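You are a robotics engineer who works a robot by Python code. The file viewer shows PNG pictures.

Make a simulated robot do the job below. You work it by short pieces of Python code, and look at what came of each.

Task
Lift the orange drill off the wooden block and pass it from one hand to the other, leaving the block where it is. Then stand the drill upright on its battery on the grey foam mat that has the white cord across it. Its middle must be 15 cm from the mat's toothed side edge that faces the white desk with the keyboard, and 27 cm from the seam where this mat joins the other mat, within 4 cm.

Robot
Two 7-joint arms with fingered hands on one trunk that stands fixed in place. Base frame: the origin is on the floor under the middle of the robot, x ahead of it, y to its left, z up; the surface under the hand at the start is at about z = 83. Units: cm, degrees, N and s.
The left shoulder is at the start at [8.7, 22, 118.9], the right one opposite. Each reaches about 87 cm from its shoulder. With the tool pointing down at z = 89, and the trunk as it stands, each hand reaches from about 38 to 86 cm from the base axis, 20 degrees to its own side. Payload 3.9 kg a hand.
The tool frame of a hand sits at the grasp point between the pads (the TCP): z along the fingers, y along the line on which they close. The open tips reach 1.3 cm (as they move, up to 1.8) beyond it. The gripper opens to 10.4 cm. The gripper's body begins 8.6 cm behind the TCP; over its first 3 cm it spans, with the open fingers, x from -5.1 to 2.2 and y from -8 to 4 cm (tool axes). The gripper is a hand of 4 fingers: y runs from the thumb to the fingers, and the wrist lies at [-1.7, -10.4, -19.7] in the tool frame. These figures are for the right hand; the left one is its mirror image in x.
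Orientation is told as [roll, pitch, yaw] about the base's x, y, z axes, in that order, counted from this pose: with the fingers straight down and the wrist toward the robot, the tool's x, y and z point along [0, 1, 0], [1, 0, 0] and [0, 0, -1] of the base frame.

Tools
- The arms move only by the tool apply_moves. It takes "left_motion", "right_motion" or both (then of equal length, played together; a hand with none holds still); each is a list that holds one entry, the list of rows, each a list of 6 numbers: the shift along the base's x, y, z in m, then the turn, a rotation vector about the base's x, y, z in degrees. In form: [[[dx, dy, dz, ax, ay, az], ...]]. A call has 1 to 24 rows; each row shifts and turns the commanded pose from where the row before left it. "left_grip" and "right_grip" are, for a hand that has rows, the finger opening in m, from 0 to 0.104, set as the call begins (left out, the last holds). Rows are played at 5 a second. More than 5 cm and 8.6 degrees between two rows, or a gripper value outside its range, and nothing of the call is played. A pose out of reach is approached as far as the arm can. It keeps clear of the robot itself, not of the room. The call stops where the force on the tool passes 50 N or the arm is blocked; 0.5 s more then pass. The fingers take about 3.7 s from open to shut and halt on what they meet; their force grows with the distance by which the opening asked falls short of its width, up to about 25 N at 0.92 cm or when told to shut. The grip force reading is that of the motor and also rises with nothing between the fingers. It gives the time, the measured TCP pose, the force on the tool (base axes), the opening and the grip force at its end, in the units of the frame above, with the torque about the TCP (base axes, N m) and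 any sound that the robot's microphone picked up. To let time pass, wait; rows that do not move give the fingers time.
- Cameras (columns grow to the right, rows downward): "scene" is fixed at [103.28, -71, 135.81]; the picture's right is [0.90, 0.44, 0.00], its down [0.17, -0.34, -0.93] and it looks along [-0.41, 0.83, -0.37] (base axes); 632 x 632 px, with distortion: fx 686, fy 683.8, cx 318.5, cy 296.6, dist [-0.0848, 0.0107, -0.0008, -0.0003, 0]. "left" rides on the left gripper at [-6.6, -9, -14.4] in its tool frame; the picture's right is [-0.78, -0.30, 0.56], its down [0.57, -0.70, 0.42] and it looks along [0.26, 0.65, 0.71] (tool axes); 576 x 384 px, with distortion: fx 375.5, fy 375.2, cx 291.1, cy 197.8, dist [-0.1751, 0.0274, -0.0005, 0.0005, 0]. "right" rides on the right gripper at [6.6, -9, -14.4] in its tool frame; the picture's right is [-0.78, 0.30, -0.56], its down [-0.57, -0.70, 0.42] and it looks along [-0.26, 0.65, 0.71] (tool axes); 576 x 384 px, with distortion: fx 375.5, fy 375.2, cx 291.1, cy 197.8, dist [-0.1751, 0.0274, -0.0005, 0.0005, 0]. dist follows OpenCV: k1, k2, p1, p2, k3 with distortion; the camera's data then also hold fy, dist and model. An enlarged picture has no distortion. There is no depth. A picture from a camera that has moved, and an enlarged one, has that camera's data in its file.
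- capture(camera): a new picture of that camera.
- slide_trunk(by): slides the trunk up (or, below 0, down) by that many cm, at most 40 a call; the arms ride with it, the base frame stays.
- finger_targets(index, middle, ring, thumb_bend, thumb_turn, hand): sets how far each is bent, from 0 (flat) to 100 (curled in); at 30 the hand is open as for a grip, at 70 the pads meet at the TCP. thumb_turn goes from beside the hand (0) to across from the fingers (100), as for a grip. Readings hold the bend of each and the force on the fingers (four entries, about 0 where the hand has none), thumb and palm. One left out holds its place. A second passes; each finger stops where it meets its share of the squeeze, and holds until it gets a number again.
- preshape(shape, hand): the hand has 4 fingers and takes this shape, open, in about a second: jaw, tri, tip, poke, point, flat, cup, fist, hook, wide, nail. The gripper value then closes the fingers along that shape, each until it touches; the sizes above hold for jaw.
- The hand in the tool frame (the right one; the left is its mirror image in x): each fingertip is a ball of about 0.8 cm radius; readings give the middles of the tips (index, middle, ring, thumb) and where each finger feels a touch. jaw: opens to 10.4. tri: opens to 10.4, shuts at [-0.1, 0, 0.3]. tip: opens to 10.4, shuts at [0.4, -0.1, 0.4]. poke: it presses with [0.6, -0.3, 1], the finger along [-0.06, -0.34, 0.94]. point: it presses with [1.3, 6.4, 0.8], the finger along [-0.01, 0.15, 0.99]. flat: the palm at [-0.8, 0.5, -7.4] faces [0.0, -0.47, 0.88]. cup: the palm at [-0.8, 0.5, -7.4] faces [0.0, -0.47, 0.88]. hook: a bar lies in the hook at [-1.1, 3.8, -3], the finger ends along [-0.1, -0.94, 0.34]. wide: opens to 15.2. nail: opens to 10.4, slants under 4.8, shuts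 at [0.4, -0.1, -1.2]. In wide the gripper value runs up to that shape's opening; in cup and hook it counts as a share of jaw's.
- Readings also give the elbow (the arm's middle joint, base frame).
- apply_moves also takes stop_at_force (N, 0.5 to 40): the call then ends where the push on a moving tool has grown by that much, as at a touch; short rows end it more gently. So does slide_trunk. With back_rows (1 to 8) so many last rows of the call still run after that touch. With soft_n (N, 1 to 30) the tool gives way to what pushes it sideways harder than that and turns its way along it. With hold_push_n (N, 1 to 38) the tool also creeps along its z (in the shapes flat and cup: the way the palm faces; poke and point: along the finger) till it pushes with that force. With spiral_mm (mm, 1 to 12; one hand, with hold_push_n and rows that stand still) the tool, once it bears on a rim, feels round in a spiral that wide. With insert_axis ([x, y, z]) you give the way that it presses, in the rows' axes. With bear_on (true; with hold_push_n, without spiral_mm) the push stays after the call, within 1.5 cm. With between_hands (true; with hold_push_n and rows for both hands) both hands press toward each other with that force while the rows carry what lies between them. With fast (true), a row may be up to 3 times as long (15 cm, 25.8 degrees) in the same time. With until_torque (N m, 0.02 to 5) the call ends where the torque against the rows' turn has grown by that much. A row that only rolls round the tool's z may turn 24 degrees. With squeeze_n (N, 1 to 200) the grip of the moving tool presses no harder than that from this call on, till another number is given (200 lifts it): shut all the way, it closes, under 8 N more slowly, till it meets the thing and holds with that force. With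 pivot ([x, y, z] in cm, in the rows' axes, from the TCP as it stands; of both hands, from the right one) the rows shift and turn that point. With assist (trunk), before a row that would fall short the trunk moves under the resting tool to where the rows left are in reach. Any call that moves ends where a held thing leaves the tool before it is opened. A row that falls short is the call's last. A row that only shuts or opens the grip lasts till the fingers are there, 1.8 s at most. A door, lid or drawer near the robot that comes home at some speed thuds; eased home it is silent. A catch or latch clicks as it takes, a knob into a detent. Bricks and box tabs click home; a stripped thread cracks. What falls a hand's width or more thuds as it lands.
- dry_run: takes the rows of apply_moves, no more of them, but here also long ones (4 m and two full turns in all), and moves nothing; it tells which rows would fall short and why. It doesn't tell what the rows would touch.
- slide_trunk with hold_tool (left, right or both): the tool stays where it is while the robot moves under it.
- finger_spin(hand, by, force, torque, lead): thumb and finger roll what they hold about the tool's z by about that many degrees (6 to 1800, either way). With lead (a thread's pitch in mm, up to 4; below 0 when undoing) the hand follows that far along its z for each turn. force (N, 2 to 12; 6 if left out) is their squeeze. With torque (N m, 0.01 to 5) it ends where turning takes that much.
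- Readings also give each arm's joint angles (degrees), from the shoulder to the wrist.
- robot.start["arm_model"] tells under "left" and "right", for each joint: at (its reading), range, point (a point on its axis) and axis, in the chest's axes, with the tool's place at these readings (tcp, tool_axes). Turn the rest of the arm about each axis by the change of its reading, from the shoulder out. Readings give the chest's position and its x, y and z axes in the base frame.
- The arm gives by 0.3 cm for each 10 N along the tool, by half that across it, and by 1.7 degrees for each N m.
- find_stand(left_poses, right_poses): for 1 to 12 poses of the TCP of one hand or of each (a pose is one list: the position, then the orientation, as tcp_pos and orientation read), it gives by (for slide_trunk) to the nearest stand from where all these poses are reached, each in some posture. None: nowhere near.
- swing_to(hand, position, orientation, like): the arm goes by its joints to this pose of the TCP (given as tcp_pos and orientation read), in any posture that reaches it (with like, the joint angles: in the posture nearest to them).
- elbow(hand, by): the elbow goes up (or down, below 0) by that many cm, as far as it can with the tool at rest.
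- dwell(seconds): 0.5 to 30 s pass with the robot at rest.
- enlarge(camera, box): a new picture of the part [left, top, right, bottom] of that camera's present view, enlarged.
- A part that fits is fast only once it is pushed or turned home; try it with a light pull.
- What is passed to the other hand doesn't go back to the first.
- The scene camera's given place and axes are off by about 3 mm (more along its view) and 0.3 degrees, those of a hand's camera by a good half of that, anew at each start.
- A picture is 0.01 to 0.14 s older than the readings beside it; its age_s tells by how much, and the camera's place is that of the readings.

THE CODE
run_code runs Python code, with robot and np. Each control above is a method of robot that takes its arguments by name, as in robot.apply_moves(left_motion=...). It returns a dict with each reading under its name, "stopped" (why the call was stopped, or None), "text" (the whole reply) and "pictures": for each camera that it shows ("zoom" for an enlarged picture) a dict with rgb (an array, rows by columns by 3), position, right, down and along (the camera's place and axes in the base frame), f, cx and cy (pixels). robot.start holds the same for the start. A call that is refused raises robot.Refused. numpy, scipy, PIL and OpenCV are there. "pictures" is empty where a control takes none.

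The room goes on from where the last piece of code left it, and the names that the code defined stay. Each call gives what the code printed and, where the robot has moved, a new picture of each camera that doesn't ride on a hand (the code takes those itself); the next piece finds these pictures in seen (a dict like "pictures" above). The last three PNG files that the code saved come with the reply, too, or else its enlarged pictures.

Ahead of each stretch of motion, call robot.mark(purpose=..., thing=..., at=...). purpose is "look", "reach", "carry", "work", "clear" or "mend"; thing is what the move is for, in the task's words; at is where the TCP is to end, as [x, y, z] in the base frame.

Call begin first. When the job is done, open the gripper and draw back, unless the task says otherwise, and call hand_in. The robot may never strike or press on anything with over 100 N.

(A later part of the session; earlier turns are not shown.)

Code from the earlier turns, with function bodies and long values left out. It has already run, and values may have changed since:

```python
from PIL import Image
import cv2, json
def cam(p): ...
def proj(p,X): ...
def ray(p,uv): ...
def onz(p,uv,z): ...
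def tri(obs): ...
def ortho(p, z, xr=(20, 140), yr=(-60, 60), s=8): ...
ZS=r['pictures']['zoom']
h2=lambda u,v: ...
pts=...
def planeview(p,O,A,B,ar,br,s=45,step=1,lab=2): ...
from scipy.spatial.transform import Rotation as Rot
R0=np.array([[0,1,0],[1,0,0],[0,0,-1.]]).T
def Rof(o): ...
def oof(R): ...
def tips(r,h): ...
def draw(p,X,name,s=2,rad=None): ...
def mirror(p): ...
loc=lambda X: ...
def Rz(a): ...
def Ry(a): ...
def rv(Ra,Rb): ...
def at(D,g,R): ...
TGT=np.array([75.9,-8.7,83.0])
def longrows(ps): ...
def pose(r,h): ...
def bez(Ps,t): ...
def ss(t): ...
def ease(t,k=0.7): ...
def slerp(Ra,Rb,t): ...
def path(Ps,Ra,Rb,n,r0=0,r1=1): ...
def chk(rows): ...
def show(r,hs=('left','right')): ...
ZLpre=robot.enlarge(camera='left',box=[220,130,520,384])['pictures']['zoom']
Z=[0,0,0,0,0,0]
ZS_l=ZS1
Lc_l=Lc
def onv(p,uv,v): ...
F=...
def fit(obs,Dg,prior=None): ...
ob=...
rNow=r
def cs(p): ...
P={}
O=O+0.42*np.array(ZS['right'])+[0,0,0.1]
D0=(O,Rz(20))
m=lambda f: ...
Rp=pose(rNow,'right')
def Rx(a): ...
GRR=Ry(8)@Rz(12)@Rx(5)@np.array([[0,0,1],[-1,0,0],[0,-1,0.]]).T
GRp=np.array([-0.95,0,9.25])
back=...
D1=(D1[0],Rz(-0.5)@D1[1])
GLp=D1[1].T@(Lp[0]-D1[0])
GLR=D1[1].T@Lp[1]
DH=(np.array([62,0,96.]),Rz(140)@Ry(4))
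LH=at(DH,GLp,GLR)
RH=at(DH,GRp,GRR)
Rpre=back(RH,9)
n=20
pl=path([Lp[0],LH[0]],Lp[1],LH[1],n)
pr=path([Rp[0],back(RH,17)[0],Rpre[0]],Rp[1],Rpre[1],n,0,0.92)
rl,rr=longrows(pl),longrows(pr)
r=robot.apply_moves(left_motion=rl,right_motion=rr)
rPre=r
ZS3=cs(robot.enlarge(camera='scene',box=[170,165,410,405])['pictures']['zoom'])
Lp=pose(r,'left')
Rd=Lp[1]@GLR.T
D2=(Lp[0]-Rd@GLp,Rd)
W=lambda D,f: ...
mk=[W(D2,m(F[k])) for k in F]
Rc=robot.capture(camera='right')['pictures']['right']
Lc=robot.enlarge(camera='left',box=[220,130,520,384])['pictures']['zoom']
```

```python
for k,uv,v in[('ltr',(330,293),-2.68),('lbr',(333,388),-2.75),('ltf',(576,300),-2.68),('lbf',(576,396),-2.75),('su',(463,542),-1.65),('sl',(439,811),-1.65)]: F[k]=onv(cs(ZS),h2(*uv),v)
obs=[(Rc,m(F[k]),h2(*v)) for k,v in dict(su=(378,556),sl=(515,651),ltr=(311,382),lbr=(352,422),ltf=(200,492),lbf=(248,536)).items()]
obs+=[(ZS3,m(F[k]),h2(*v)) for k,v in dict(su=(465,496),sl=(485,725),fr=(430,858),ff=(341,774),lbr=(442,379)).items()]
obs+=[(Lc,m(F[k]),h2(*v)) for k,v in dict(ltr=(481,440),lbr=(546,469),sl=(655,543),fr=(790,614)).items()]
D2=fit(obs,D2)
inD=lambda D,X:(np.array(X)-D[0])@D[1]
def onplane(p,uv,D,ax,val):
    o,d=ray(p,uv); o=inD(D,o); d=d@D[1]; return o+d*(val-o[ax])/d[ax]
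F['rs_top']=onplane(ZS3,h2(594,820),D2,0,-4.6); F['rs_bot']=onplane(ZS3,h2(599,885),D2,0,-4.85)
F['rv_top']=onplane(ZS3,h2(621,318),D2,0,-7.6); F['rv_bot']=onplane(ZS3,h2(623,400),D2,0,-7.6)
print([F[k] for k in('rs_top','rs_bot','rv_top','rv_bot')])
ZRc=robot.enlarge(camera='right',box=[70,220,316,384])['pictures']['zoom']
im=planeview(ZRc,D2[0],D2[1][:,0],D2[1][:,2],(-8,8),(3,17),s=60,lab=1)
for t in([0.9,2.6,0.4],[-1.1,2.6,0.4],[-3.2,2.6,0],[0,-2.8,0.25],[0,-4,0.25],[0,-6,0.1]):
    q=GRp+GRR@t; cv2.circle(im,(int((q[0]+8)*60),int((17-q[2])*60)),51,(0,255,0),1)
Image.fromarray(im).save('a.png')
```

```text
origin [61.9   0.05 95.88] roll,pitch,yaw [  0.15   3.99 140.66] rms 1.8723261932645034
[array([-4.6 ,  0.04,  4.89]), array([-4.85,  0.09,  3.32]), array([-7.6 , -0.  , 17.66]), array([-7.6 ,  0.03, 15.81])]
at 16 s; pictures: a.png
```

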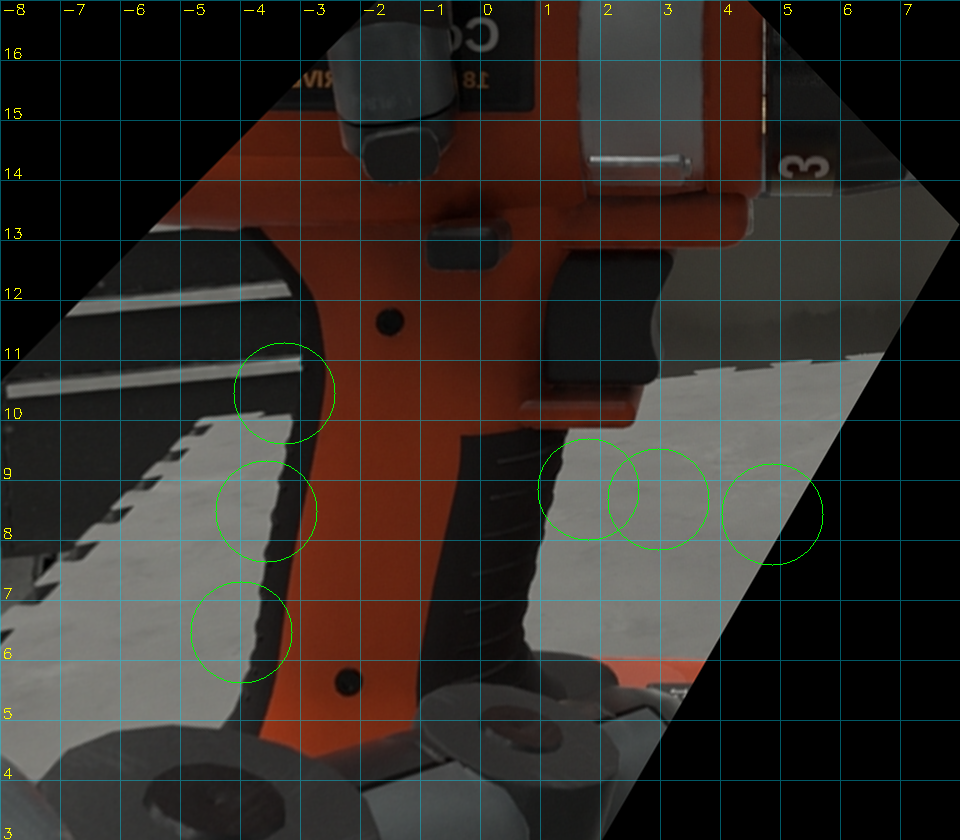

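```python
GRp=np.array([-1.2,0,9.15]); RH=at(D2,GRp,GRR); Rp=pose(rPre,'right')
pr=path([Rp[0],back(RH,4.5)[0],RH[0]],Rp[1],RH[1],8,0,0.6); rr=longrows(pr); print(chk(rr))
d=robot.dry_run(right_motion=rr); print(d['text'])
if 'every row' in d['text']:
    robot.mark(purpose='reach',thing='orange drill',at=[float(x) for x in RH[0]])
    r=robot.apply_moves(right_motion=rr,right_grip=0.09); show(r); rIn=r
    print('TCP in drill',inD(D2,r['right_tcp_pos']),inD(D2,tips(r,'right')))
    mk=[W(D2,m(F[k])) for k in F]
    ZS4=cs(robot.enlarge(camera='scene',box=[170,165,410,405])['pictures']['zoom']); draw(ZS4,mk,'a.png')
    Rc=robot.capture(camera='right')['pictures']['right']; draw(Rc,mk,'c.png')
    Lc=robot.enlarge(camera='left',box=[220,130,520,384])['pictures']['zoom']; draw(Lc,mk,'b.png')
```

```text
(8, np.float64(1.536127510863176), np.float64(0.2405587571400291))
every row is in reach
right fingertips at the last pose, as now bent (base frame): [[67.6, -2.3, 107.5], [68.0, -2.8, 105.2], [68.1, -3.6, 103.0], [57.2, 2.5, 103.9]]
stopped None t 17.6
  left_tcp_pos [61.63, 0.63, 111.91]
  left_orientation [-0.2, -0.5, 49.4]
  left_force [-0.4, -0.2, -8.1]
  left_torque [-0.05, -0.05, 0.03]
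  left_opening 4.12
  left_grip_force 24.9
  left_shape jaw
  left_bend [53.0, 53.0, 54.0, 56.0, 100.0]
  left_finger forces [13.9, 8.8, 3.5, 0.1, 25.7, 0.1]
  left_fingertips [[-0.86, 2.96, 0.47], [1.08, 2.94, 0.43], [3.26, 2.94, 0.11], [-0.12, -3.42, 0.28]]
  left_touch [[-0.92, 2.47, 0.31], [1.11, 2.42, 0.47], [3.24, 2.4, -0.03], [-0.02, -2.88, 0.12]]
  left_joint angles [95.5, 30.8, -70.1, 87.4, 66.0, -114.7, 117.2]
  left_elbow [37.52, 24.83, 125.36]
  right_tcp_pos [62.26, -0.21, 105.01]
  right_orientation [82.4, -11.7, -26.9]
  right_force [0.0, 0.3, 0.0]
  right_torque [0.03, -0.02, -0.02]
  right_opening 9.16
  right_grip_force 0.0
  right_shape jaw
  right_bend [35.0, 35.0, 35.0, 33.0, 98.0]
  right_finger forces [0.1, 0.0, 0.0, 0.0, 0.0, 0.0]
  right_fingertips [[1.21, 5.26, 0.36], [-1.12, 5.38, 0.4], [-3.36, 5.29, 0.0], [-0.02, -5.41, 0.37]]
  right_joint angles [12.5, 17.9, -13.0, 108.0, -151.3, 23.3, -109.7]
  right_elbow [16.51, -30.19, 91.69]
  right joints allow a turn about the tool's z of [70.0, -140.0]
  trunk travel left (down, up) [-63.3, 30.7]
  chest position [0.19, -0.07, 118.07]
TCP in drill [-1.08 -0.01  9.08] [[-5.91 -1.56 10.95]
 [-6.39 -1.43  8.66]
 [-6.73 -0.84  6.49]
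 [ 4.23  0.77  8.28]]
at 18 s; pictures: scene, a.png, c.png, b.png
```

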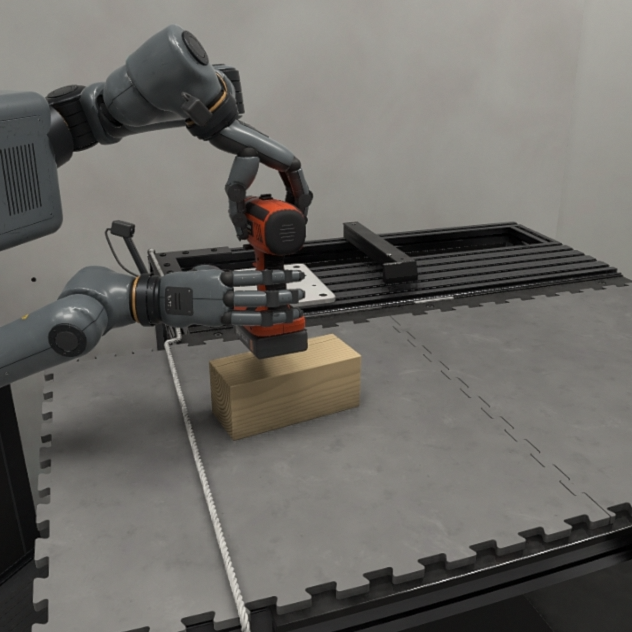

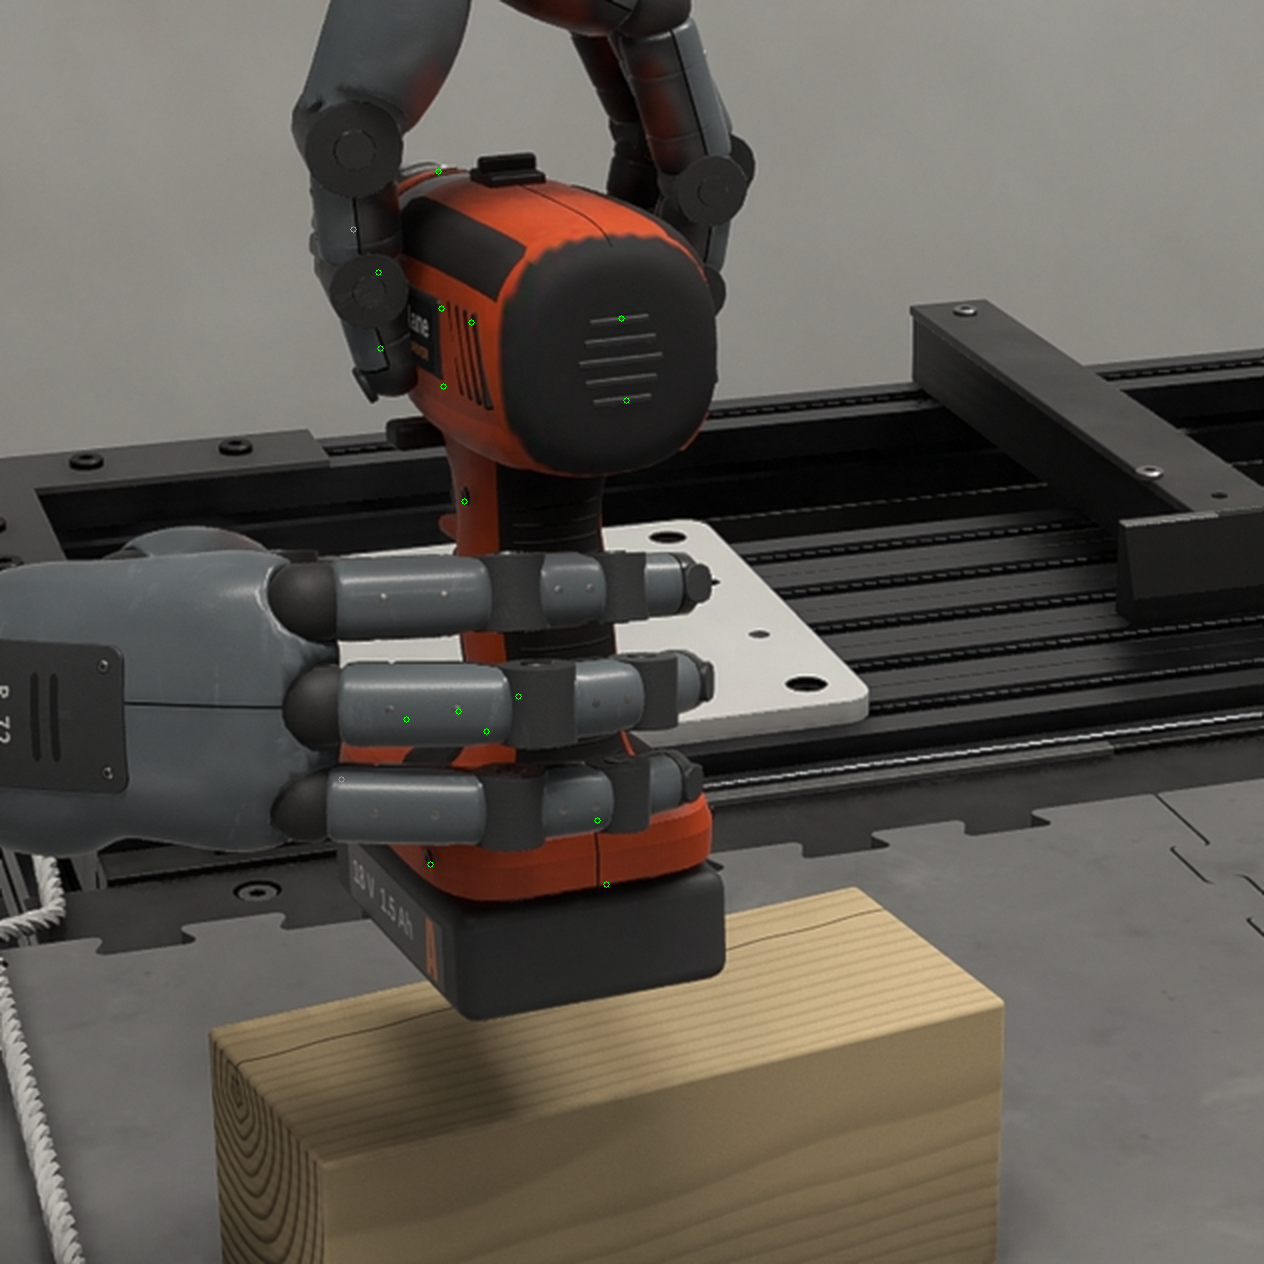

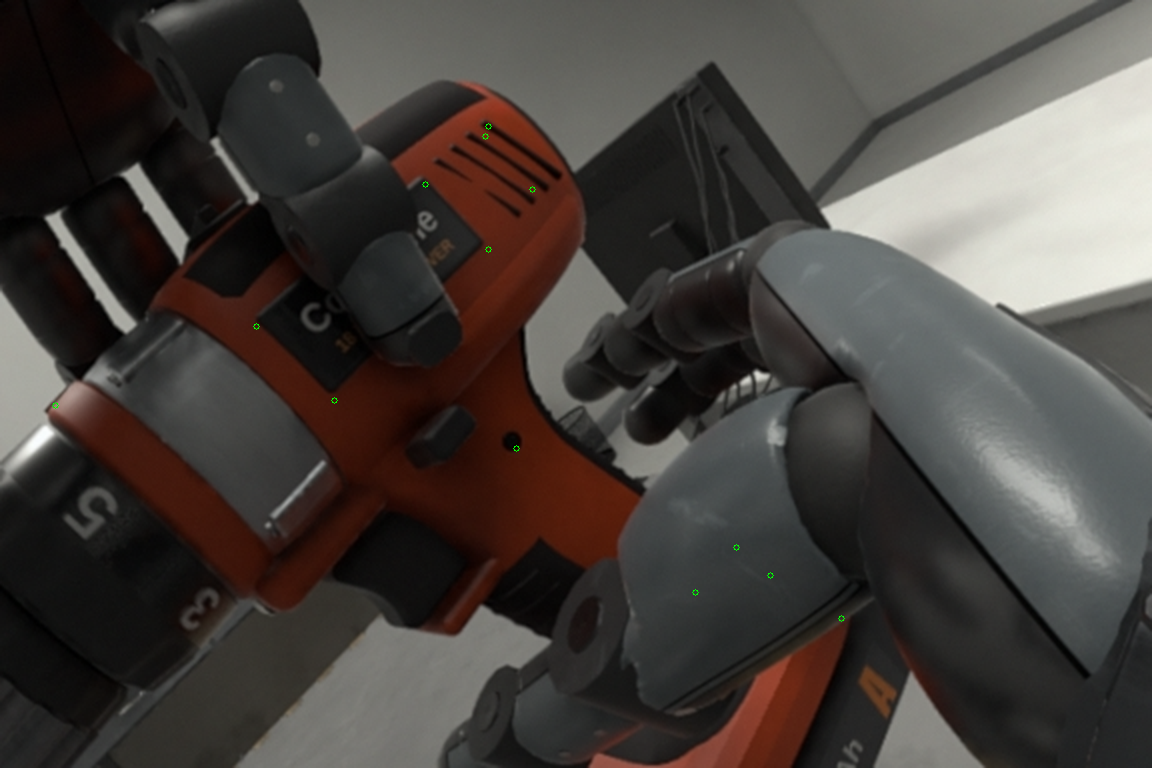

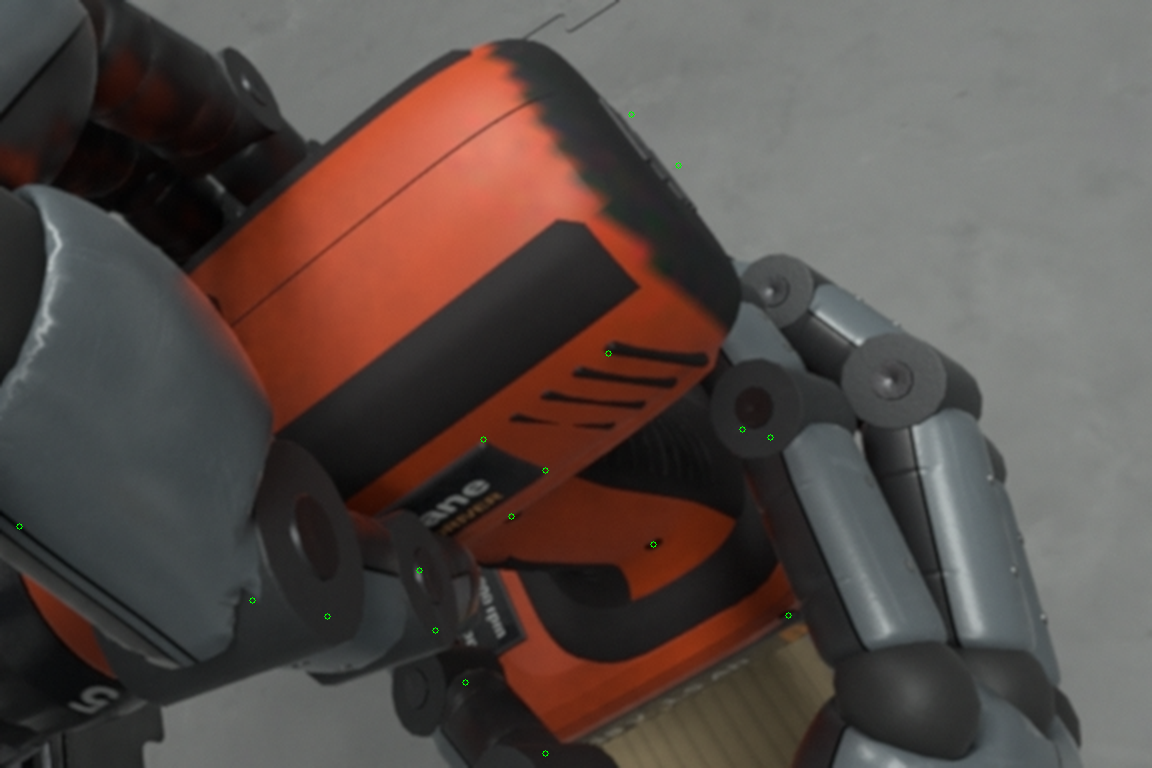

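```python
Rc_in=Rc
r=robot.apply_moves(right_motion=[[Z]*4],right_grip=0.0); show(r); rCl=r
Rp=pose(r,'right')
if 'right_touch' in r: print([None if t is None else inD(D2,Rp[0]+Rp[1]@np.array(t)) for t in r['right_touch']])
ZS4=cs(robot.enlarge(camera='scene',box=[170,165,410,405])['pictures']['zoom']); draw(ZS4,mk,'a.png')
Rc=robot.capture(camera='right')['pictures']['right']; draw(Rc,mk,'c.png')
Lc=robot.enlarge(camera='left',box=[220,130,520,384])['pictures']['zoom']; draw(Lc,mk,'b.png')
```

```text
stopped None t 21.3
  left_tcp_pos [61.6, 0.61, 111.92]
  left_orientation [0.0, -0.3, 49.2]
  left_force [-1.3, -0.8, -9.1]
  left_mean force [-0.69, 0.02, -8.92]
  left_torque [-0.02, 0.01, -0.03]
  left_opening 4.2
  left_grip_force 24.9
  left_shape jaw
  left_bend [53.0, 53.0, 53.0, 56.0, 100.0]
  left_finger forces [13.3, 9.7, 2.5, 0.0, 25.8, 0.1]
  left_fingertips [[-0.86, 2.96, 0.47], [1.08, 2.94, 0.43], [3.24, 3.06, 0.0], [-0.02, -3.43, 0.26]]
  left_touch [[-0.85, 2.48, 0.31], [1.16, 2.44, 0.28], [3.22, 2.46, -0.08], [-0.03, -2.88, 0.06]]
  left_joint angles [95.5, 30.8, -70.1, 87.3, 66.1, -114.7, 117.1]
  left_elbow [37.49, 24.45, 124.96]
  right_tcp_pos [62.27, -0.22, 105.02]
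  right_orientation [82.4, -11.7, -26.9]
  right_force [1.8, 0.0, 0.1]
  right_mean force [0.54, 0.05, 0.08]
  right_torque [-0.1, -0.02, -0.02]
  right_opening 3.5
  right_grip_force 25.1
  right_shape jaw
  right_bend [56.0, 57.0, 58.0, 60.0, 100.0]
  right_finger forces [11.5, 9.0, 4.1, 0.0, 23.8, 0.0]
  right_fingertips [[0.9, 2.56, 0.41], [-1.06, 2.45, 0.42], [-3.15, 2.36, 0.16], [-0.06, -3.03, 0.22]]
  right_touch [[0.92, 2.13, 0.17], [-0.99, 2.01, 0.33], [-3.15, 1.82, 0.16], [0.06, -2.41, 0.2]]
  right_joint angles [12.5, 17.9, -13.0, 108.0, -151.3, 23.4, -109.7]
  right_elbow [16.71, -29.94, 91.68]
  right joints allow a turn about the tool's z of [70.0, -140.0]
  trunk travel left (down, up) [-63.3, 30.7]
  chest position [0.19, -0.08, 118.07]
[array([-2.98, -0.69, 10.26]), array([-3.13, -0.67,  8.35]), array([-3.32, -0.28,  6.22]), array([1.29, 0.3 , 8.8 ])]
at 21 s; pictures: scene, a.png, c.png, b.png
```

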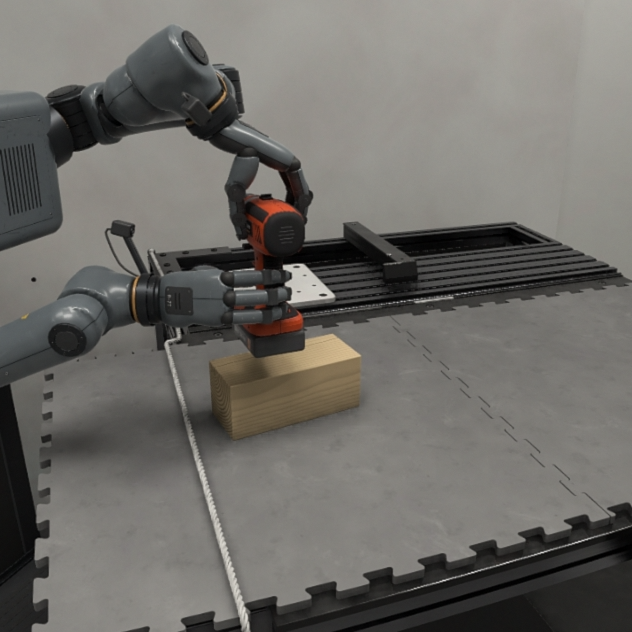

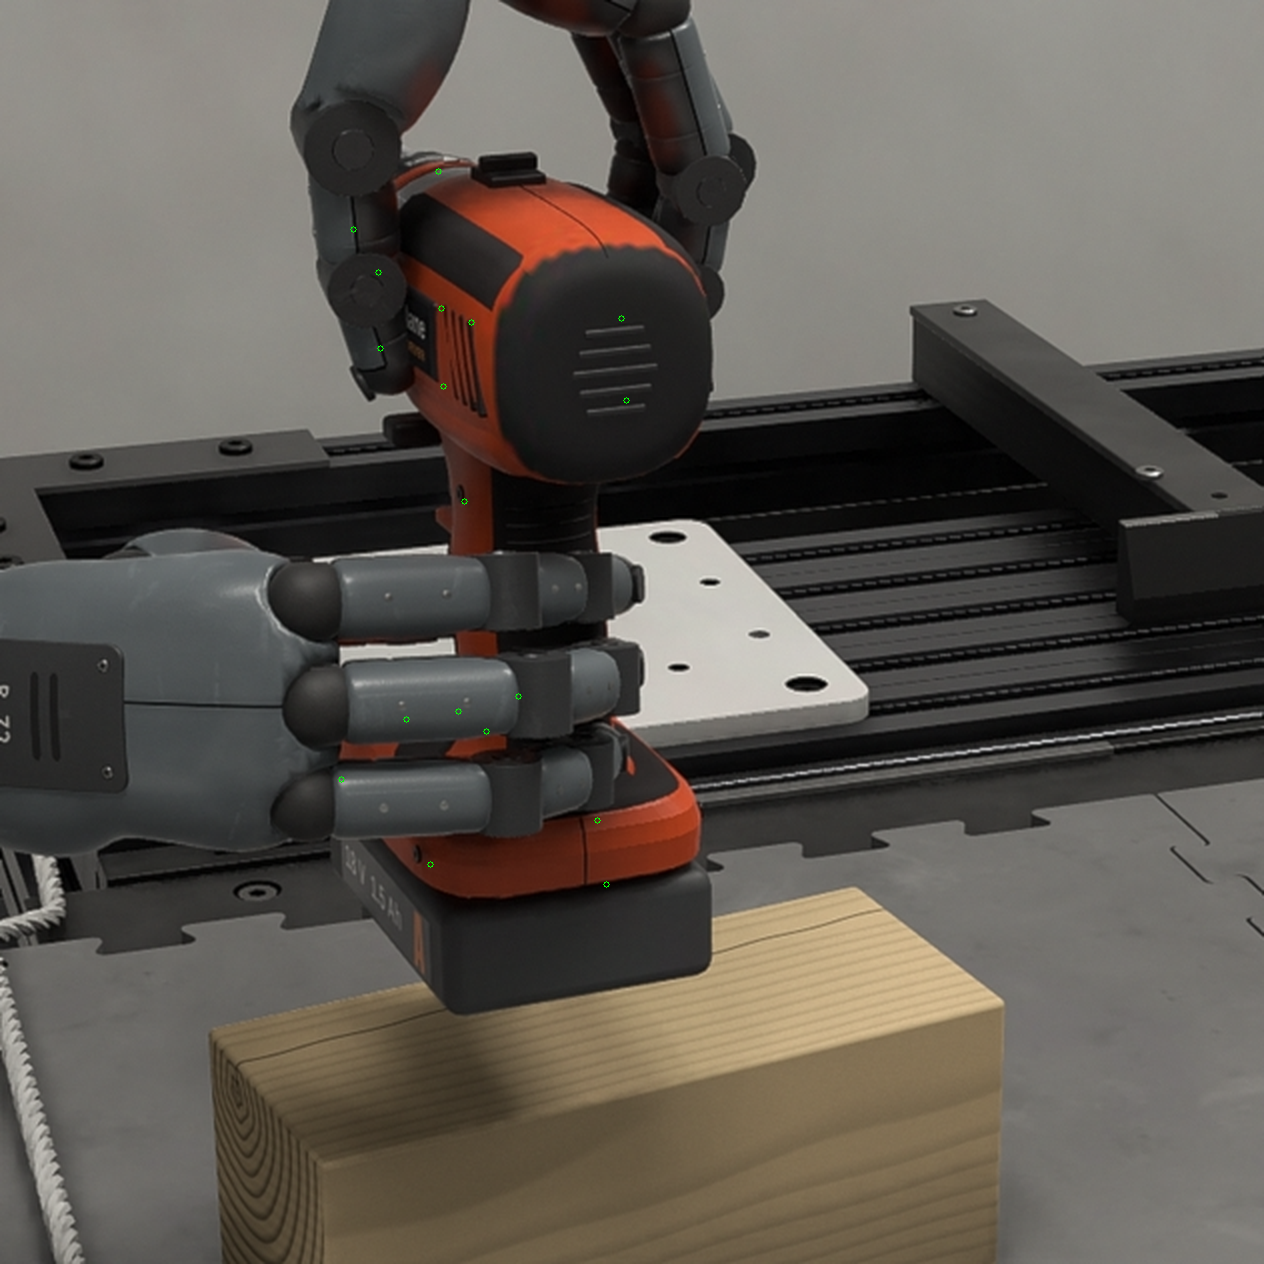

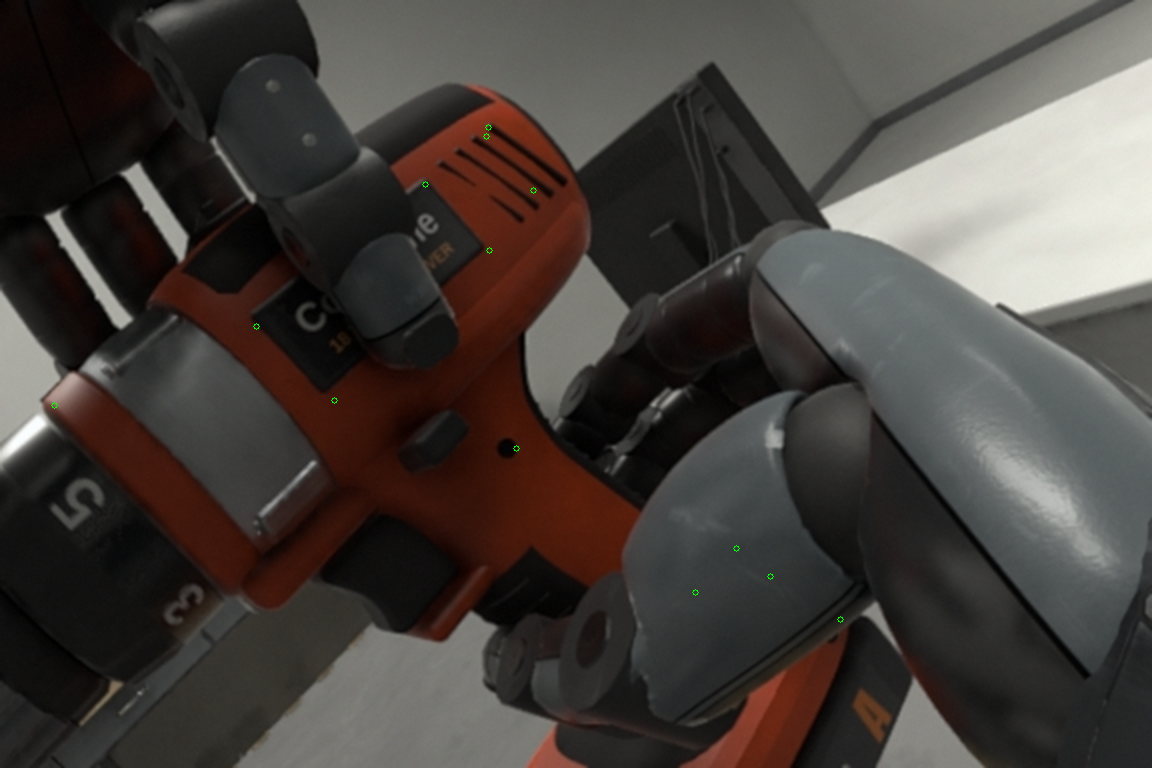

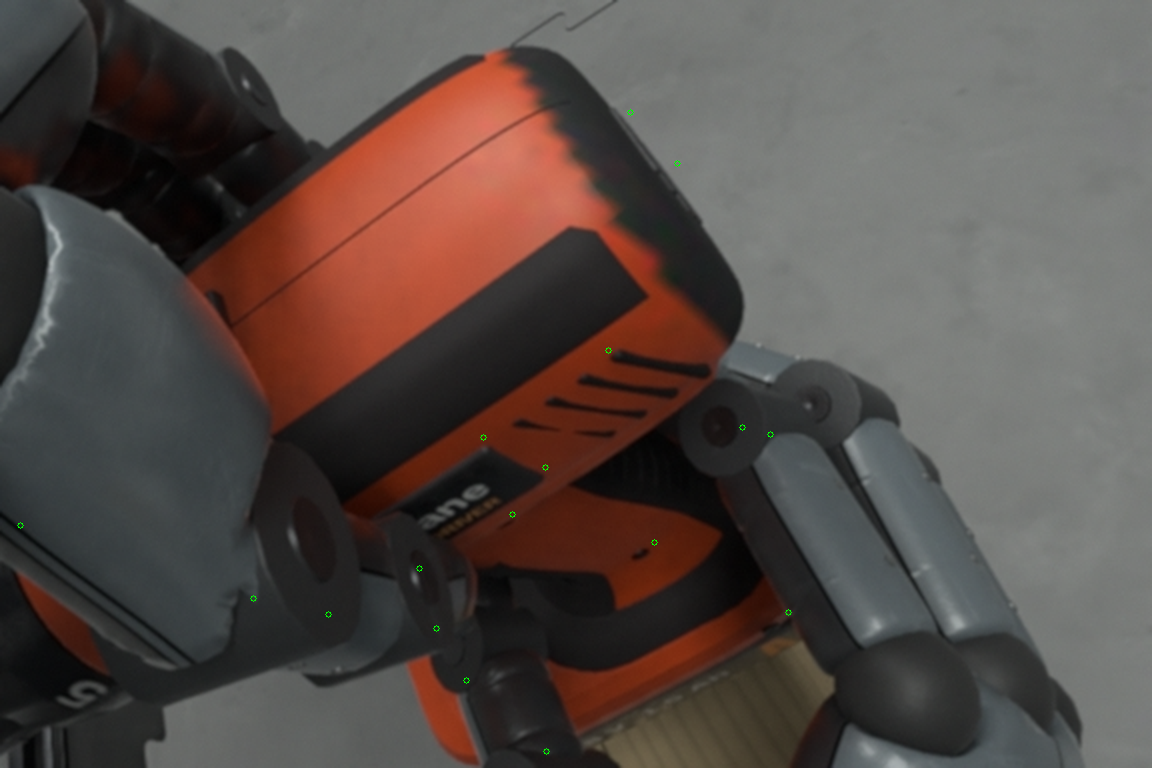

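```python
Lp=pose(rCl,'left')
Law=(np.array([55.5,22.0,122.0]),Rz(5)@R0)
robot.mark(purpose='clear',thing='orange drill',at=[float(x) for x in Law[0]])
r=robot.apply_moves(left_motion=[[Z]*2],left_grip=0.068); show(r); rOp=r
ZS4=cs(robot.enlarge(camera='scene',box=[170,165,410,405])['pictures']['zoom']); draw(ZS4,[],'a.png')
Rc=robot.capture(camera='right')['pictures']['right']; draw(Rc,[],'c.png')
Lc=robot.enlarge(camera='left',box=[220,130,520,384])['pictures']['zoom']; draw(Lc,[],'b.png')
```

```text
stopped None t 22.9
  left_tcp_pos [61.6, 0.48, 111.98]
  left_orientation [0.0, -0.4, 49.4]
  left_force [-0.5, -0.7, -0.4]
  left_mean force [-0.69, 0.1, -2.74]
  left_torque [0.0, 0.01, -0.02]
  left_opening 6.71
  left_grip_force 0.1
  left_shape jaw
  left_bend [43.0, 44.0, 44.0, 45.0, 99.0]
  left_finger forces [0.0, 0.0, 0.0, 0.1, 0.1, 0.1]
  left_fingertips [[-1.1, 4.3, 0.41], [1.1, 4.21, 0.36], [3.34, 4.2, -0.1], [-0.01, -4.32, 0.31]]
  left_joint angles [95.5, 30.8, -70.0, 87.3, 66.1, -114.9, 117.2]
  left_elbow [37.49, 24.45, 124.96]
  right_tcp_pos [62.47, -0.31, 104.98]
  right_orientation [82.1, -11.9, -26.8]
  right_force [-0.2, -0.4, -3.3]
  right_mean force [0.5, -0.14, -1.67]
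  right_torque [-0.1, -0.18, -0.03]
  right_opening 3.3
  right_grip_force 25.0
  right_shape jaw
  right_bend [58.0, 57.0, 58.0, 60.0, 100.0]
  right_finger forces [10.5, 8.7, 4.6, 0.0, 25.4, 0.0]
  right_fingertips [[0.9, 2.36, 0.39], [-1.05, 2.43, 0.4], [-3.31, 2.44, -0.02], [-0.21, -3.04, 0.34]]
  right_touch [[0.89, 1.94, 0.15], [-1.09, 1.86, 0.33], [-3.12, 1.95, 0.13], [-0.2, -2.61, 0.1]]
  right_joint angles [12.6, 18.0, -13.1, 107.9, -151.5, 23.2, -109.8]
  right_elbow [16.99, -30.14, 91.64]
  left joints allow a turn about the tool's z of [180.0, -50.0]
  trunk travel left (down, up) [-63.3, 30.7]
  chest position [0.2, -0.09, 118.07]
at 23 s; pictures: scene, a.png, c.png, b.png
```

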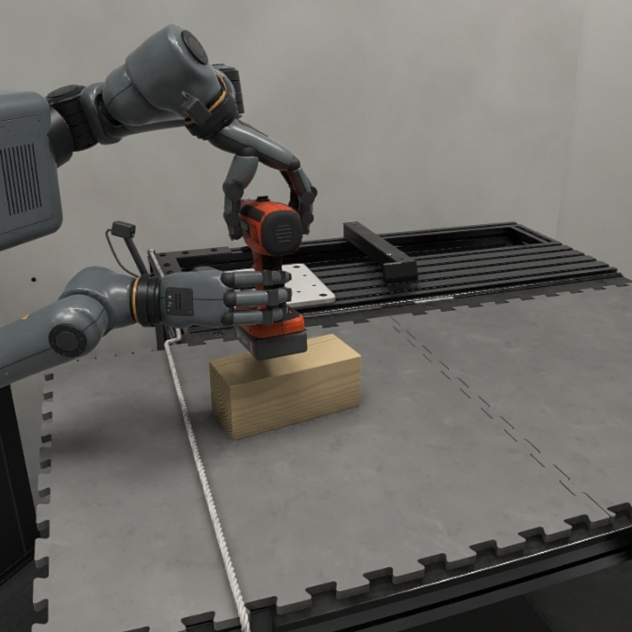

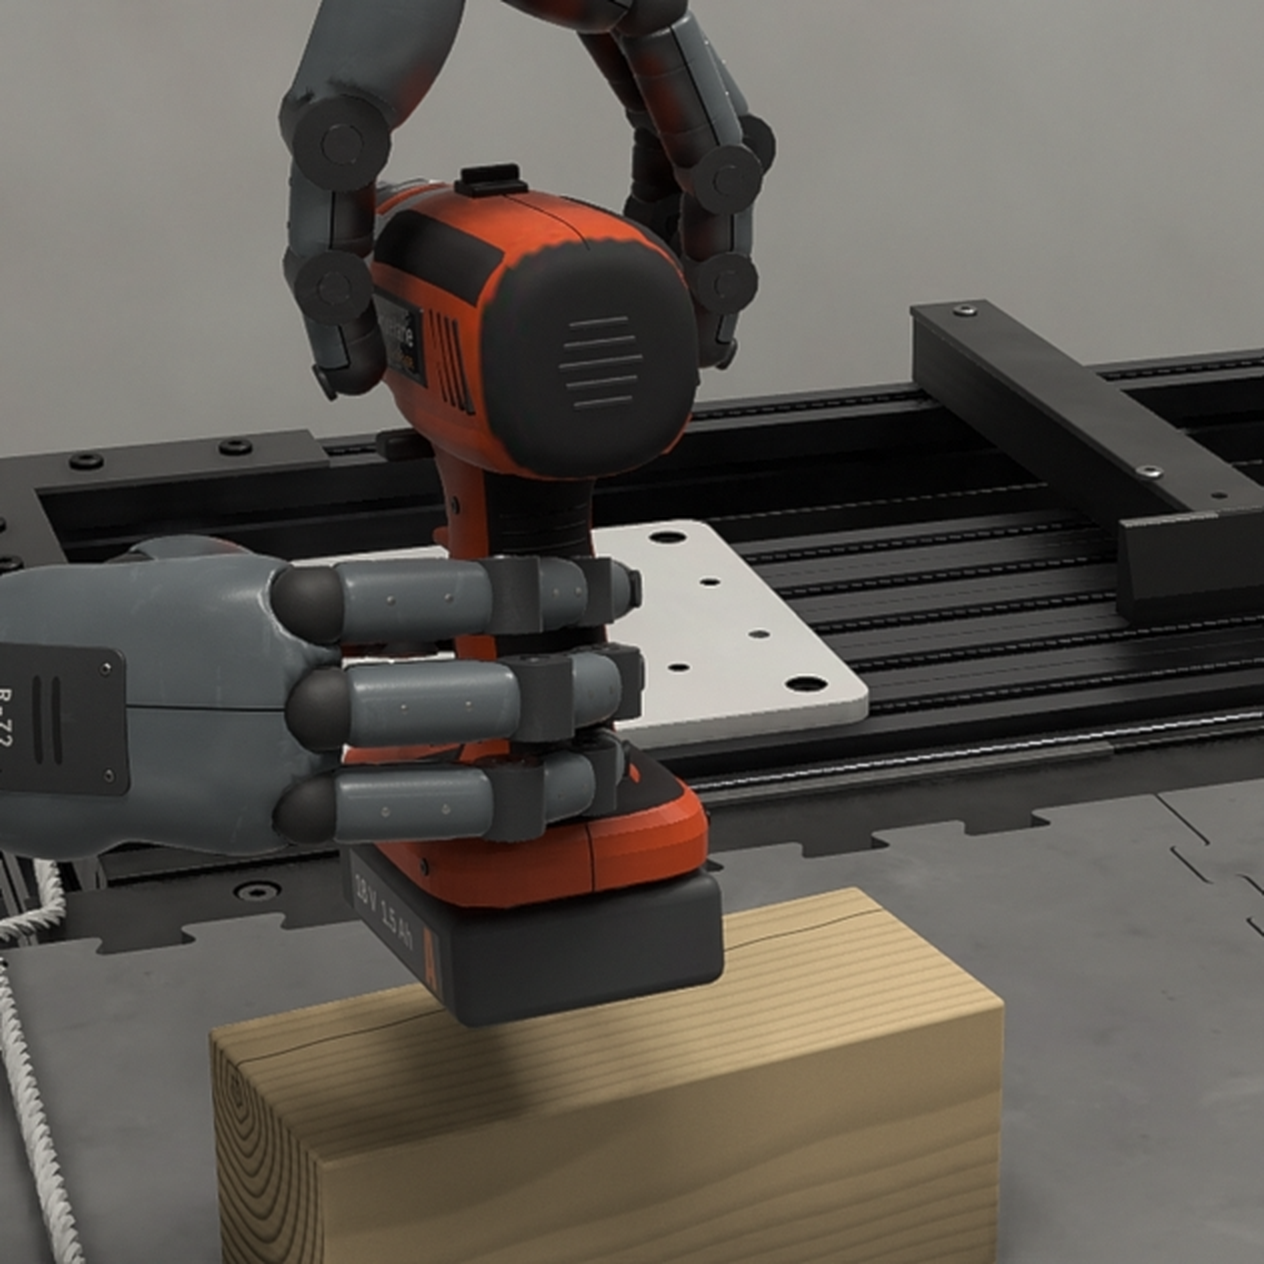

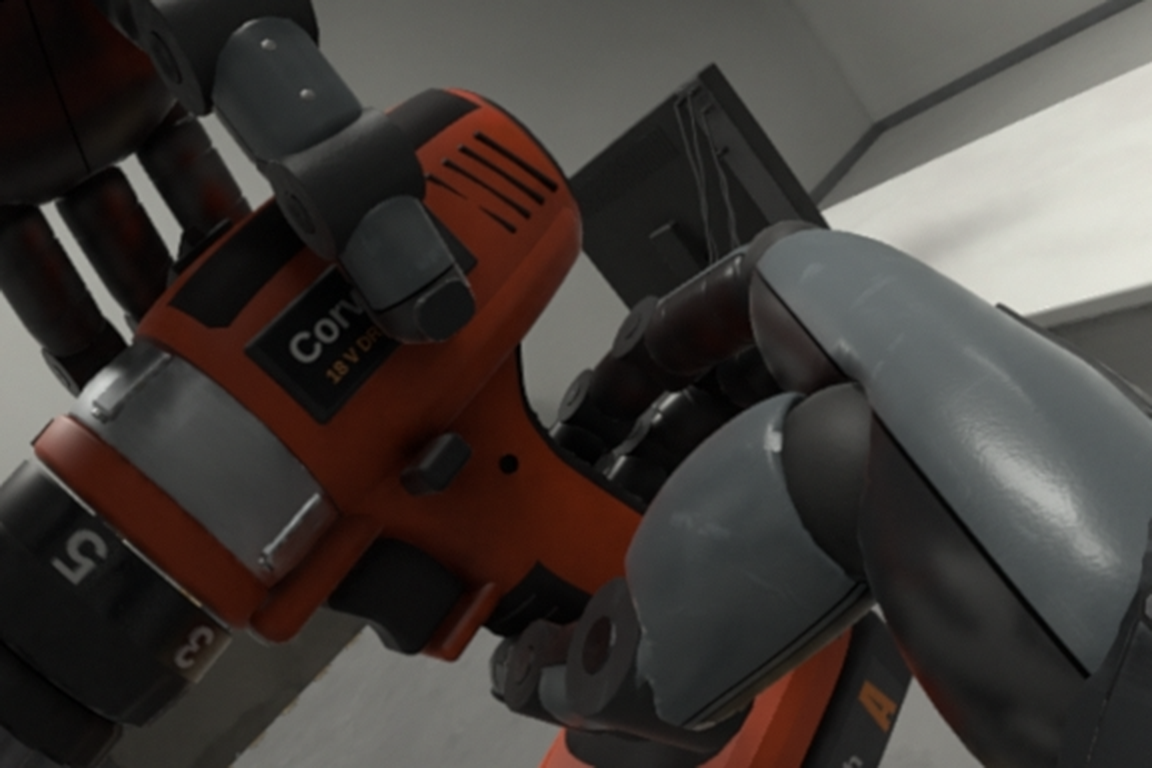

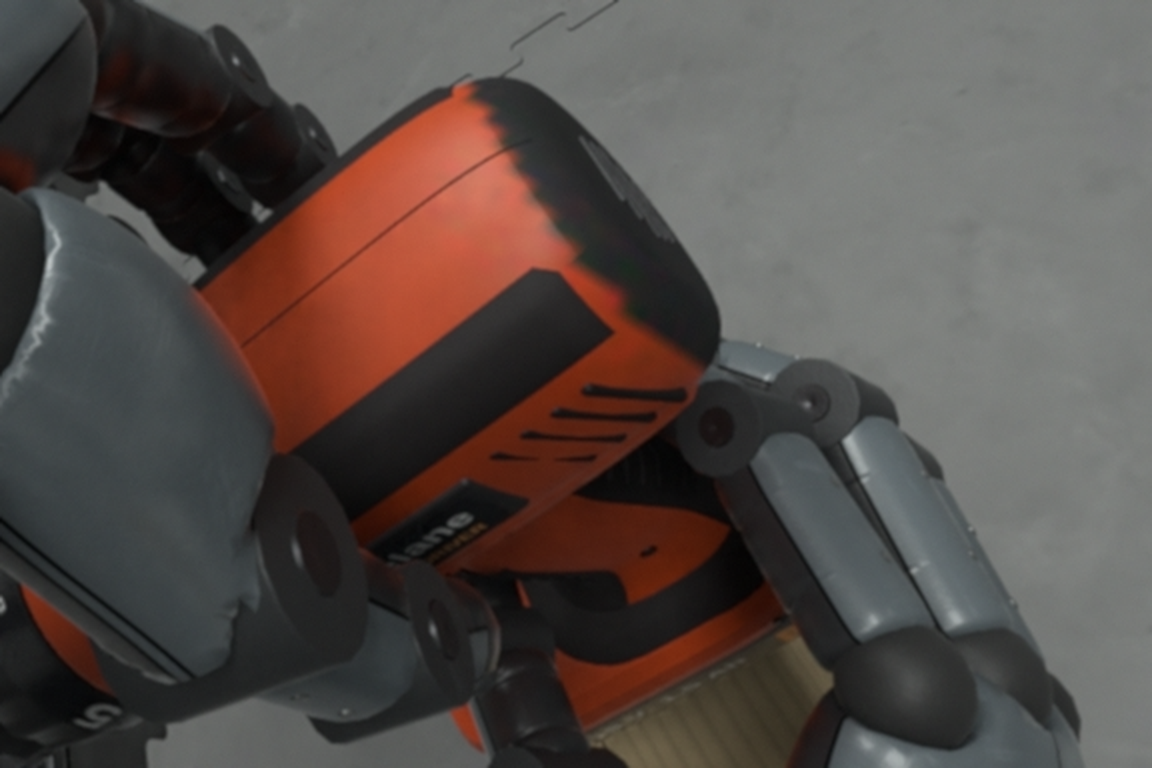

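```python
Lp=pose(rOp,'left'); a=Lp[0]
Law=(np.array([56.0,18.0,123.0]),Rz(10)@R0)
pl=path([a,a+[0,0,9],a+[0,0,11],a+[0,0,11.5],Law[0]],Lp[1],Law[1],14,0.4,1)
rl=longrows(pl); print(chk(rl))
for p,R in pl[:9]: print(inD(D2,p+R@[0,-5,0.3]))
d=robot.dry_run(left_motion=rl); print(d['text'])
if 'every row' in d['text']:
    robot.mark(purpose='clear',thing='orange drill',at=[float(x) for x in Law[0]])
    r=robot.apply_moves(left_motion=rl,left_grip=0.104); show(r); rAw=r
    ZS5=cs(robot.enlarge(camera='scene',box=[170,165,410,405])['pictures']['zoom']); draw(ZS5,[],'a.png')
    Rc5=robot.capture(camera='right')['pictures']['right']; draw(Rc5,[],'c.png')
    Lc5=robot.capture(camera='left')['pictures']['left']; draw(Lc5,[],'b.png')
```

```text
(14, np.float64(2.653299926910104), np.float64(5.828816668647637))
[-0.49  4.89 15.76]
[-0.55  4.9  16.63]
[-0.64  4.9  18.01]
[-0.77  4.9  19.82]
[-0.88  4.88 21.96]
[-0.8   4.73 24.35]
[ 0.54  3.84 26.3 ]
[ 2.98  2.41 27.02]
[ 5.6   0.91 27.37]
every row is in reach
left fingertips at the last pose, as now bent (base frame): [[60.4, 17.7, 122.6], [60.0, 19.8, 122.6], [59.6, 22.0, 123.0], [51.8, 17.3, 122.7]]
stopped None t 26.1
  left_tcp_pos [56.26, 18.04, 122.91]
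  left_orientation [-0.1, -0.3, 9.8]
  left_force [-0.9, -0.8, -0.1]
  left_torque [0.06, -0.01, 0.01]
  left_opening 10.22
  left_grip_force 0.0
  left_shape jaw
  left_bend [31.0, 30.0, 30.0, 29.0, 98.0]
  left_finger forces [0.0, 0.0, 0.1, 0.0, 0.1, 0.0]
  left_fingertips [[-1.2, 5.74, 0.28], [1.12, 5.89, 0.44], [3.52, 5.96, 0.09], [-0.07, -5.94, 0.11]]
  left_joint angles [114.0, 82.0, -82.4, 118.6, 87.8, -82.6, 71.4]
  left_elbow [22.54, 43.42, 134.32]
  right_tcp_pos [62.44, -0.27, 105.01]
  right_orientation [82.1, -11.9, -26.8]
  right_force [-0.4, -0.5, -3.3]
  right_torque [-0.15, -0.15, 0.01]
  right_opening 3.32
  right_grip_force 24.5
  right_shape jaw
  right_bend [58.0, 58.0, 59.0, 60.0, 100.0]
  right_finger forces [11.3, 8.4, 3.0, 0.1, 23.8, 0.0]
  right_fingertips [[0.9, 2.36, 0.39], [-1.05, 2.43, 0.4], [-3.12, 2.24, 0.0], [-0.02, -3.08, 0.3]]
  right_touch [[0.85, 1.92, 0.26], [-1.03, 1.78, 0.31], [-3.1, 1.69, 0.15], [-0.01, -2.65, 0.15]]
  right_joint angles [12.6, 18.0, -13.1, 107.9, -151.4, 23.2, -109.8]
  right_elbow [16.59, -29.96, 91.83]
  left joints allow a turn about the tool's z of [140.0, -120.0]
  trunk travel left (down, up) [-63.3, 30.7]
  chest position [0.17, -0.04, 118.05]
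at 26 s; pictures: scene, a.png, c.png, b.png
```

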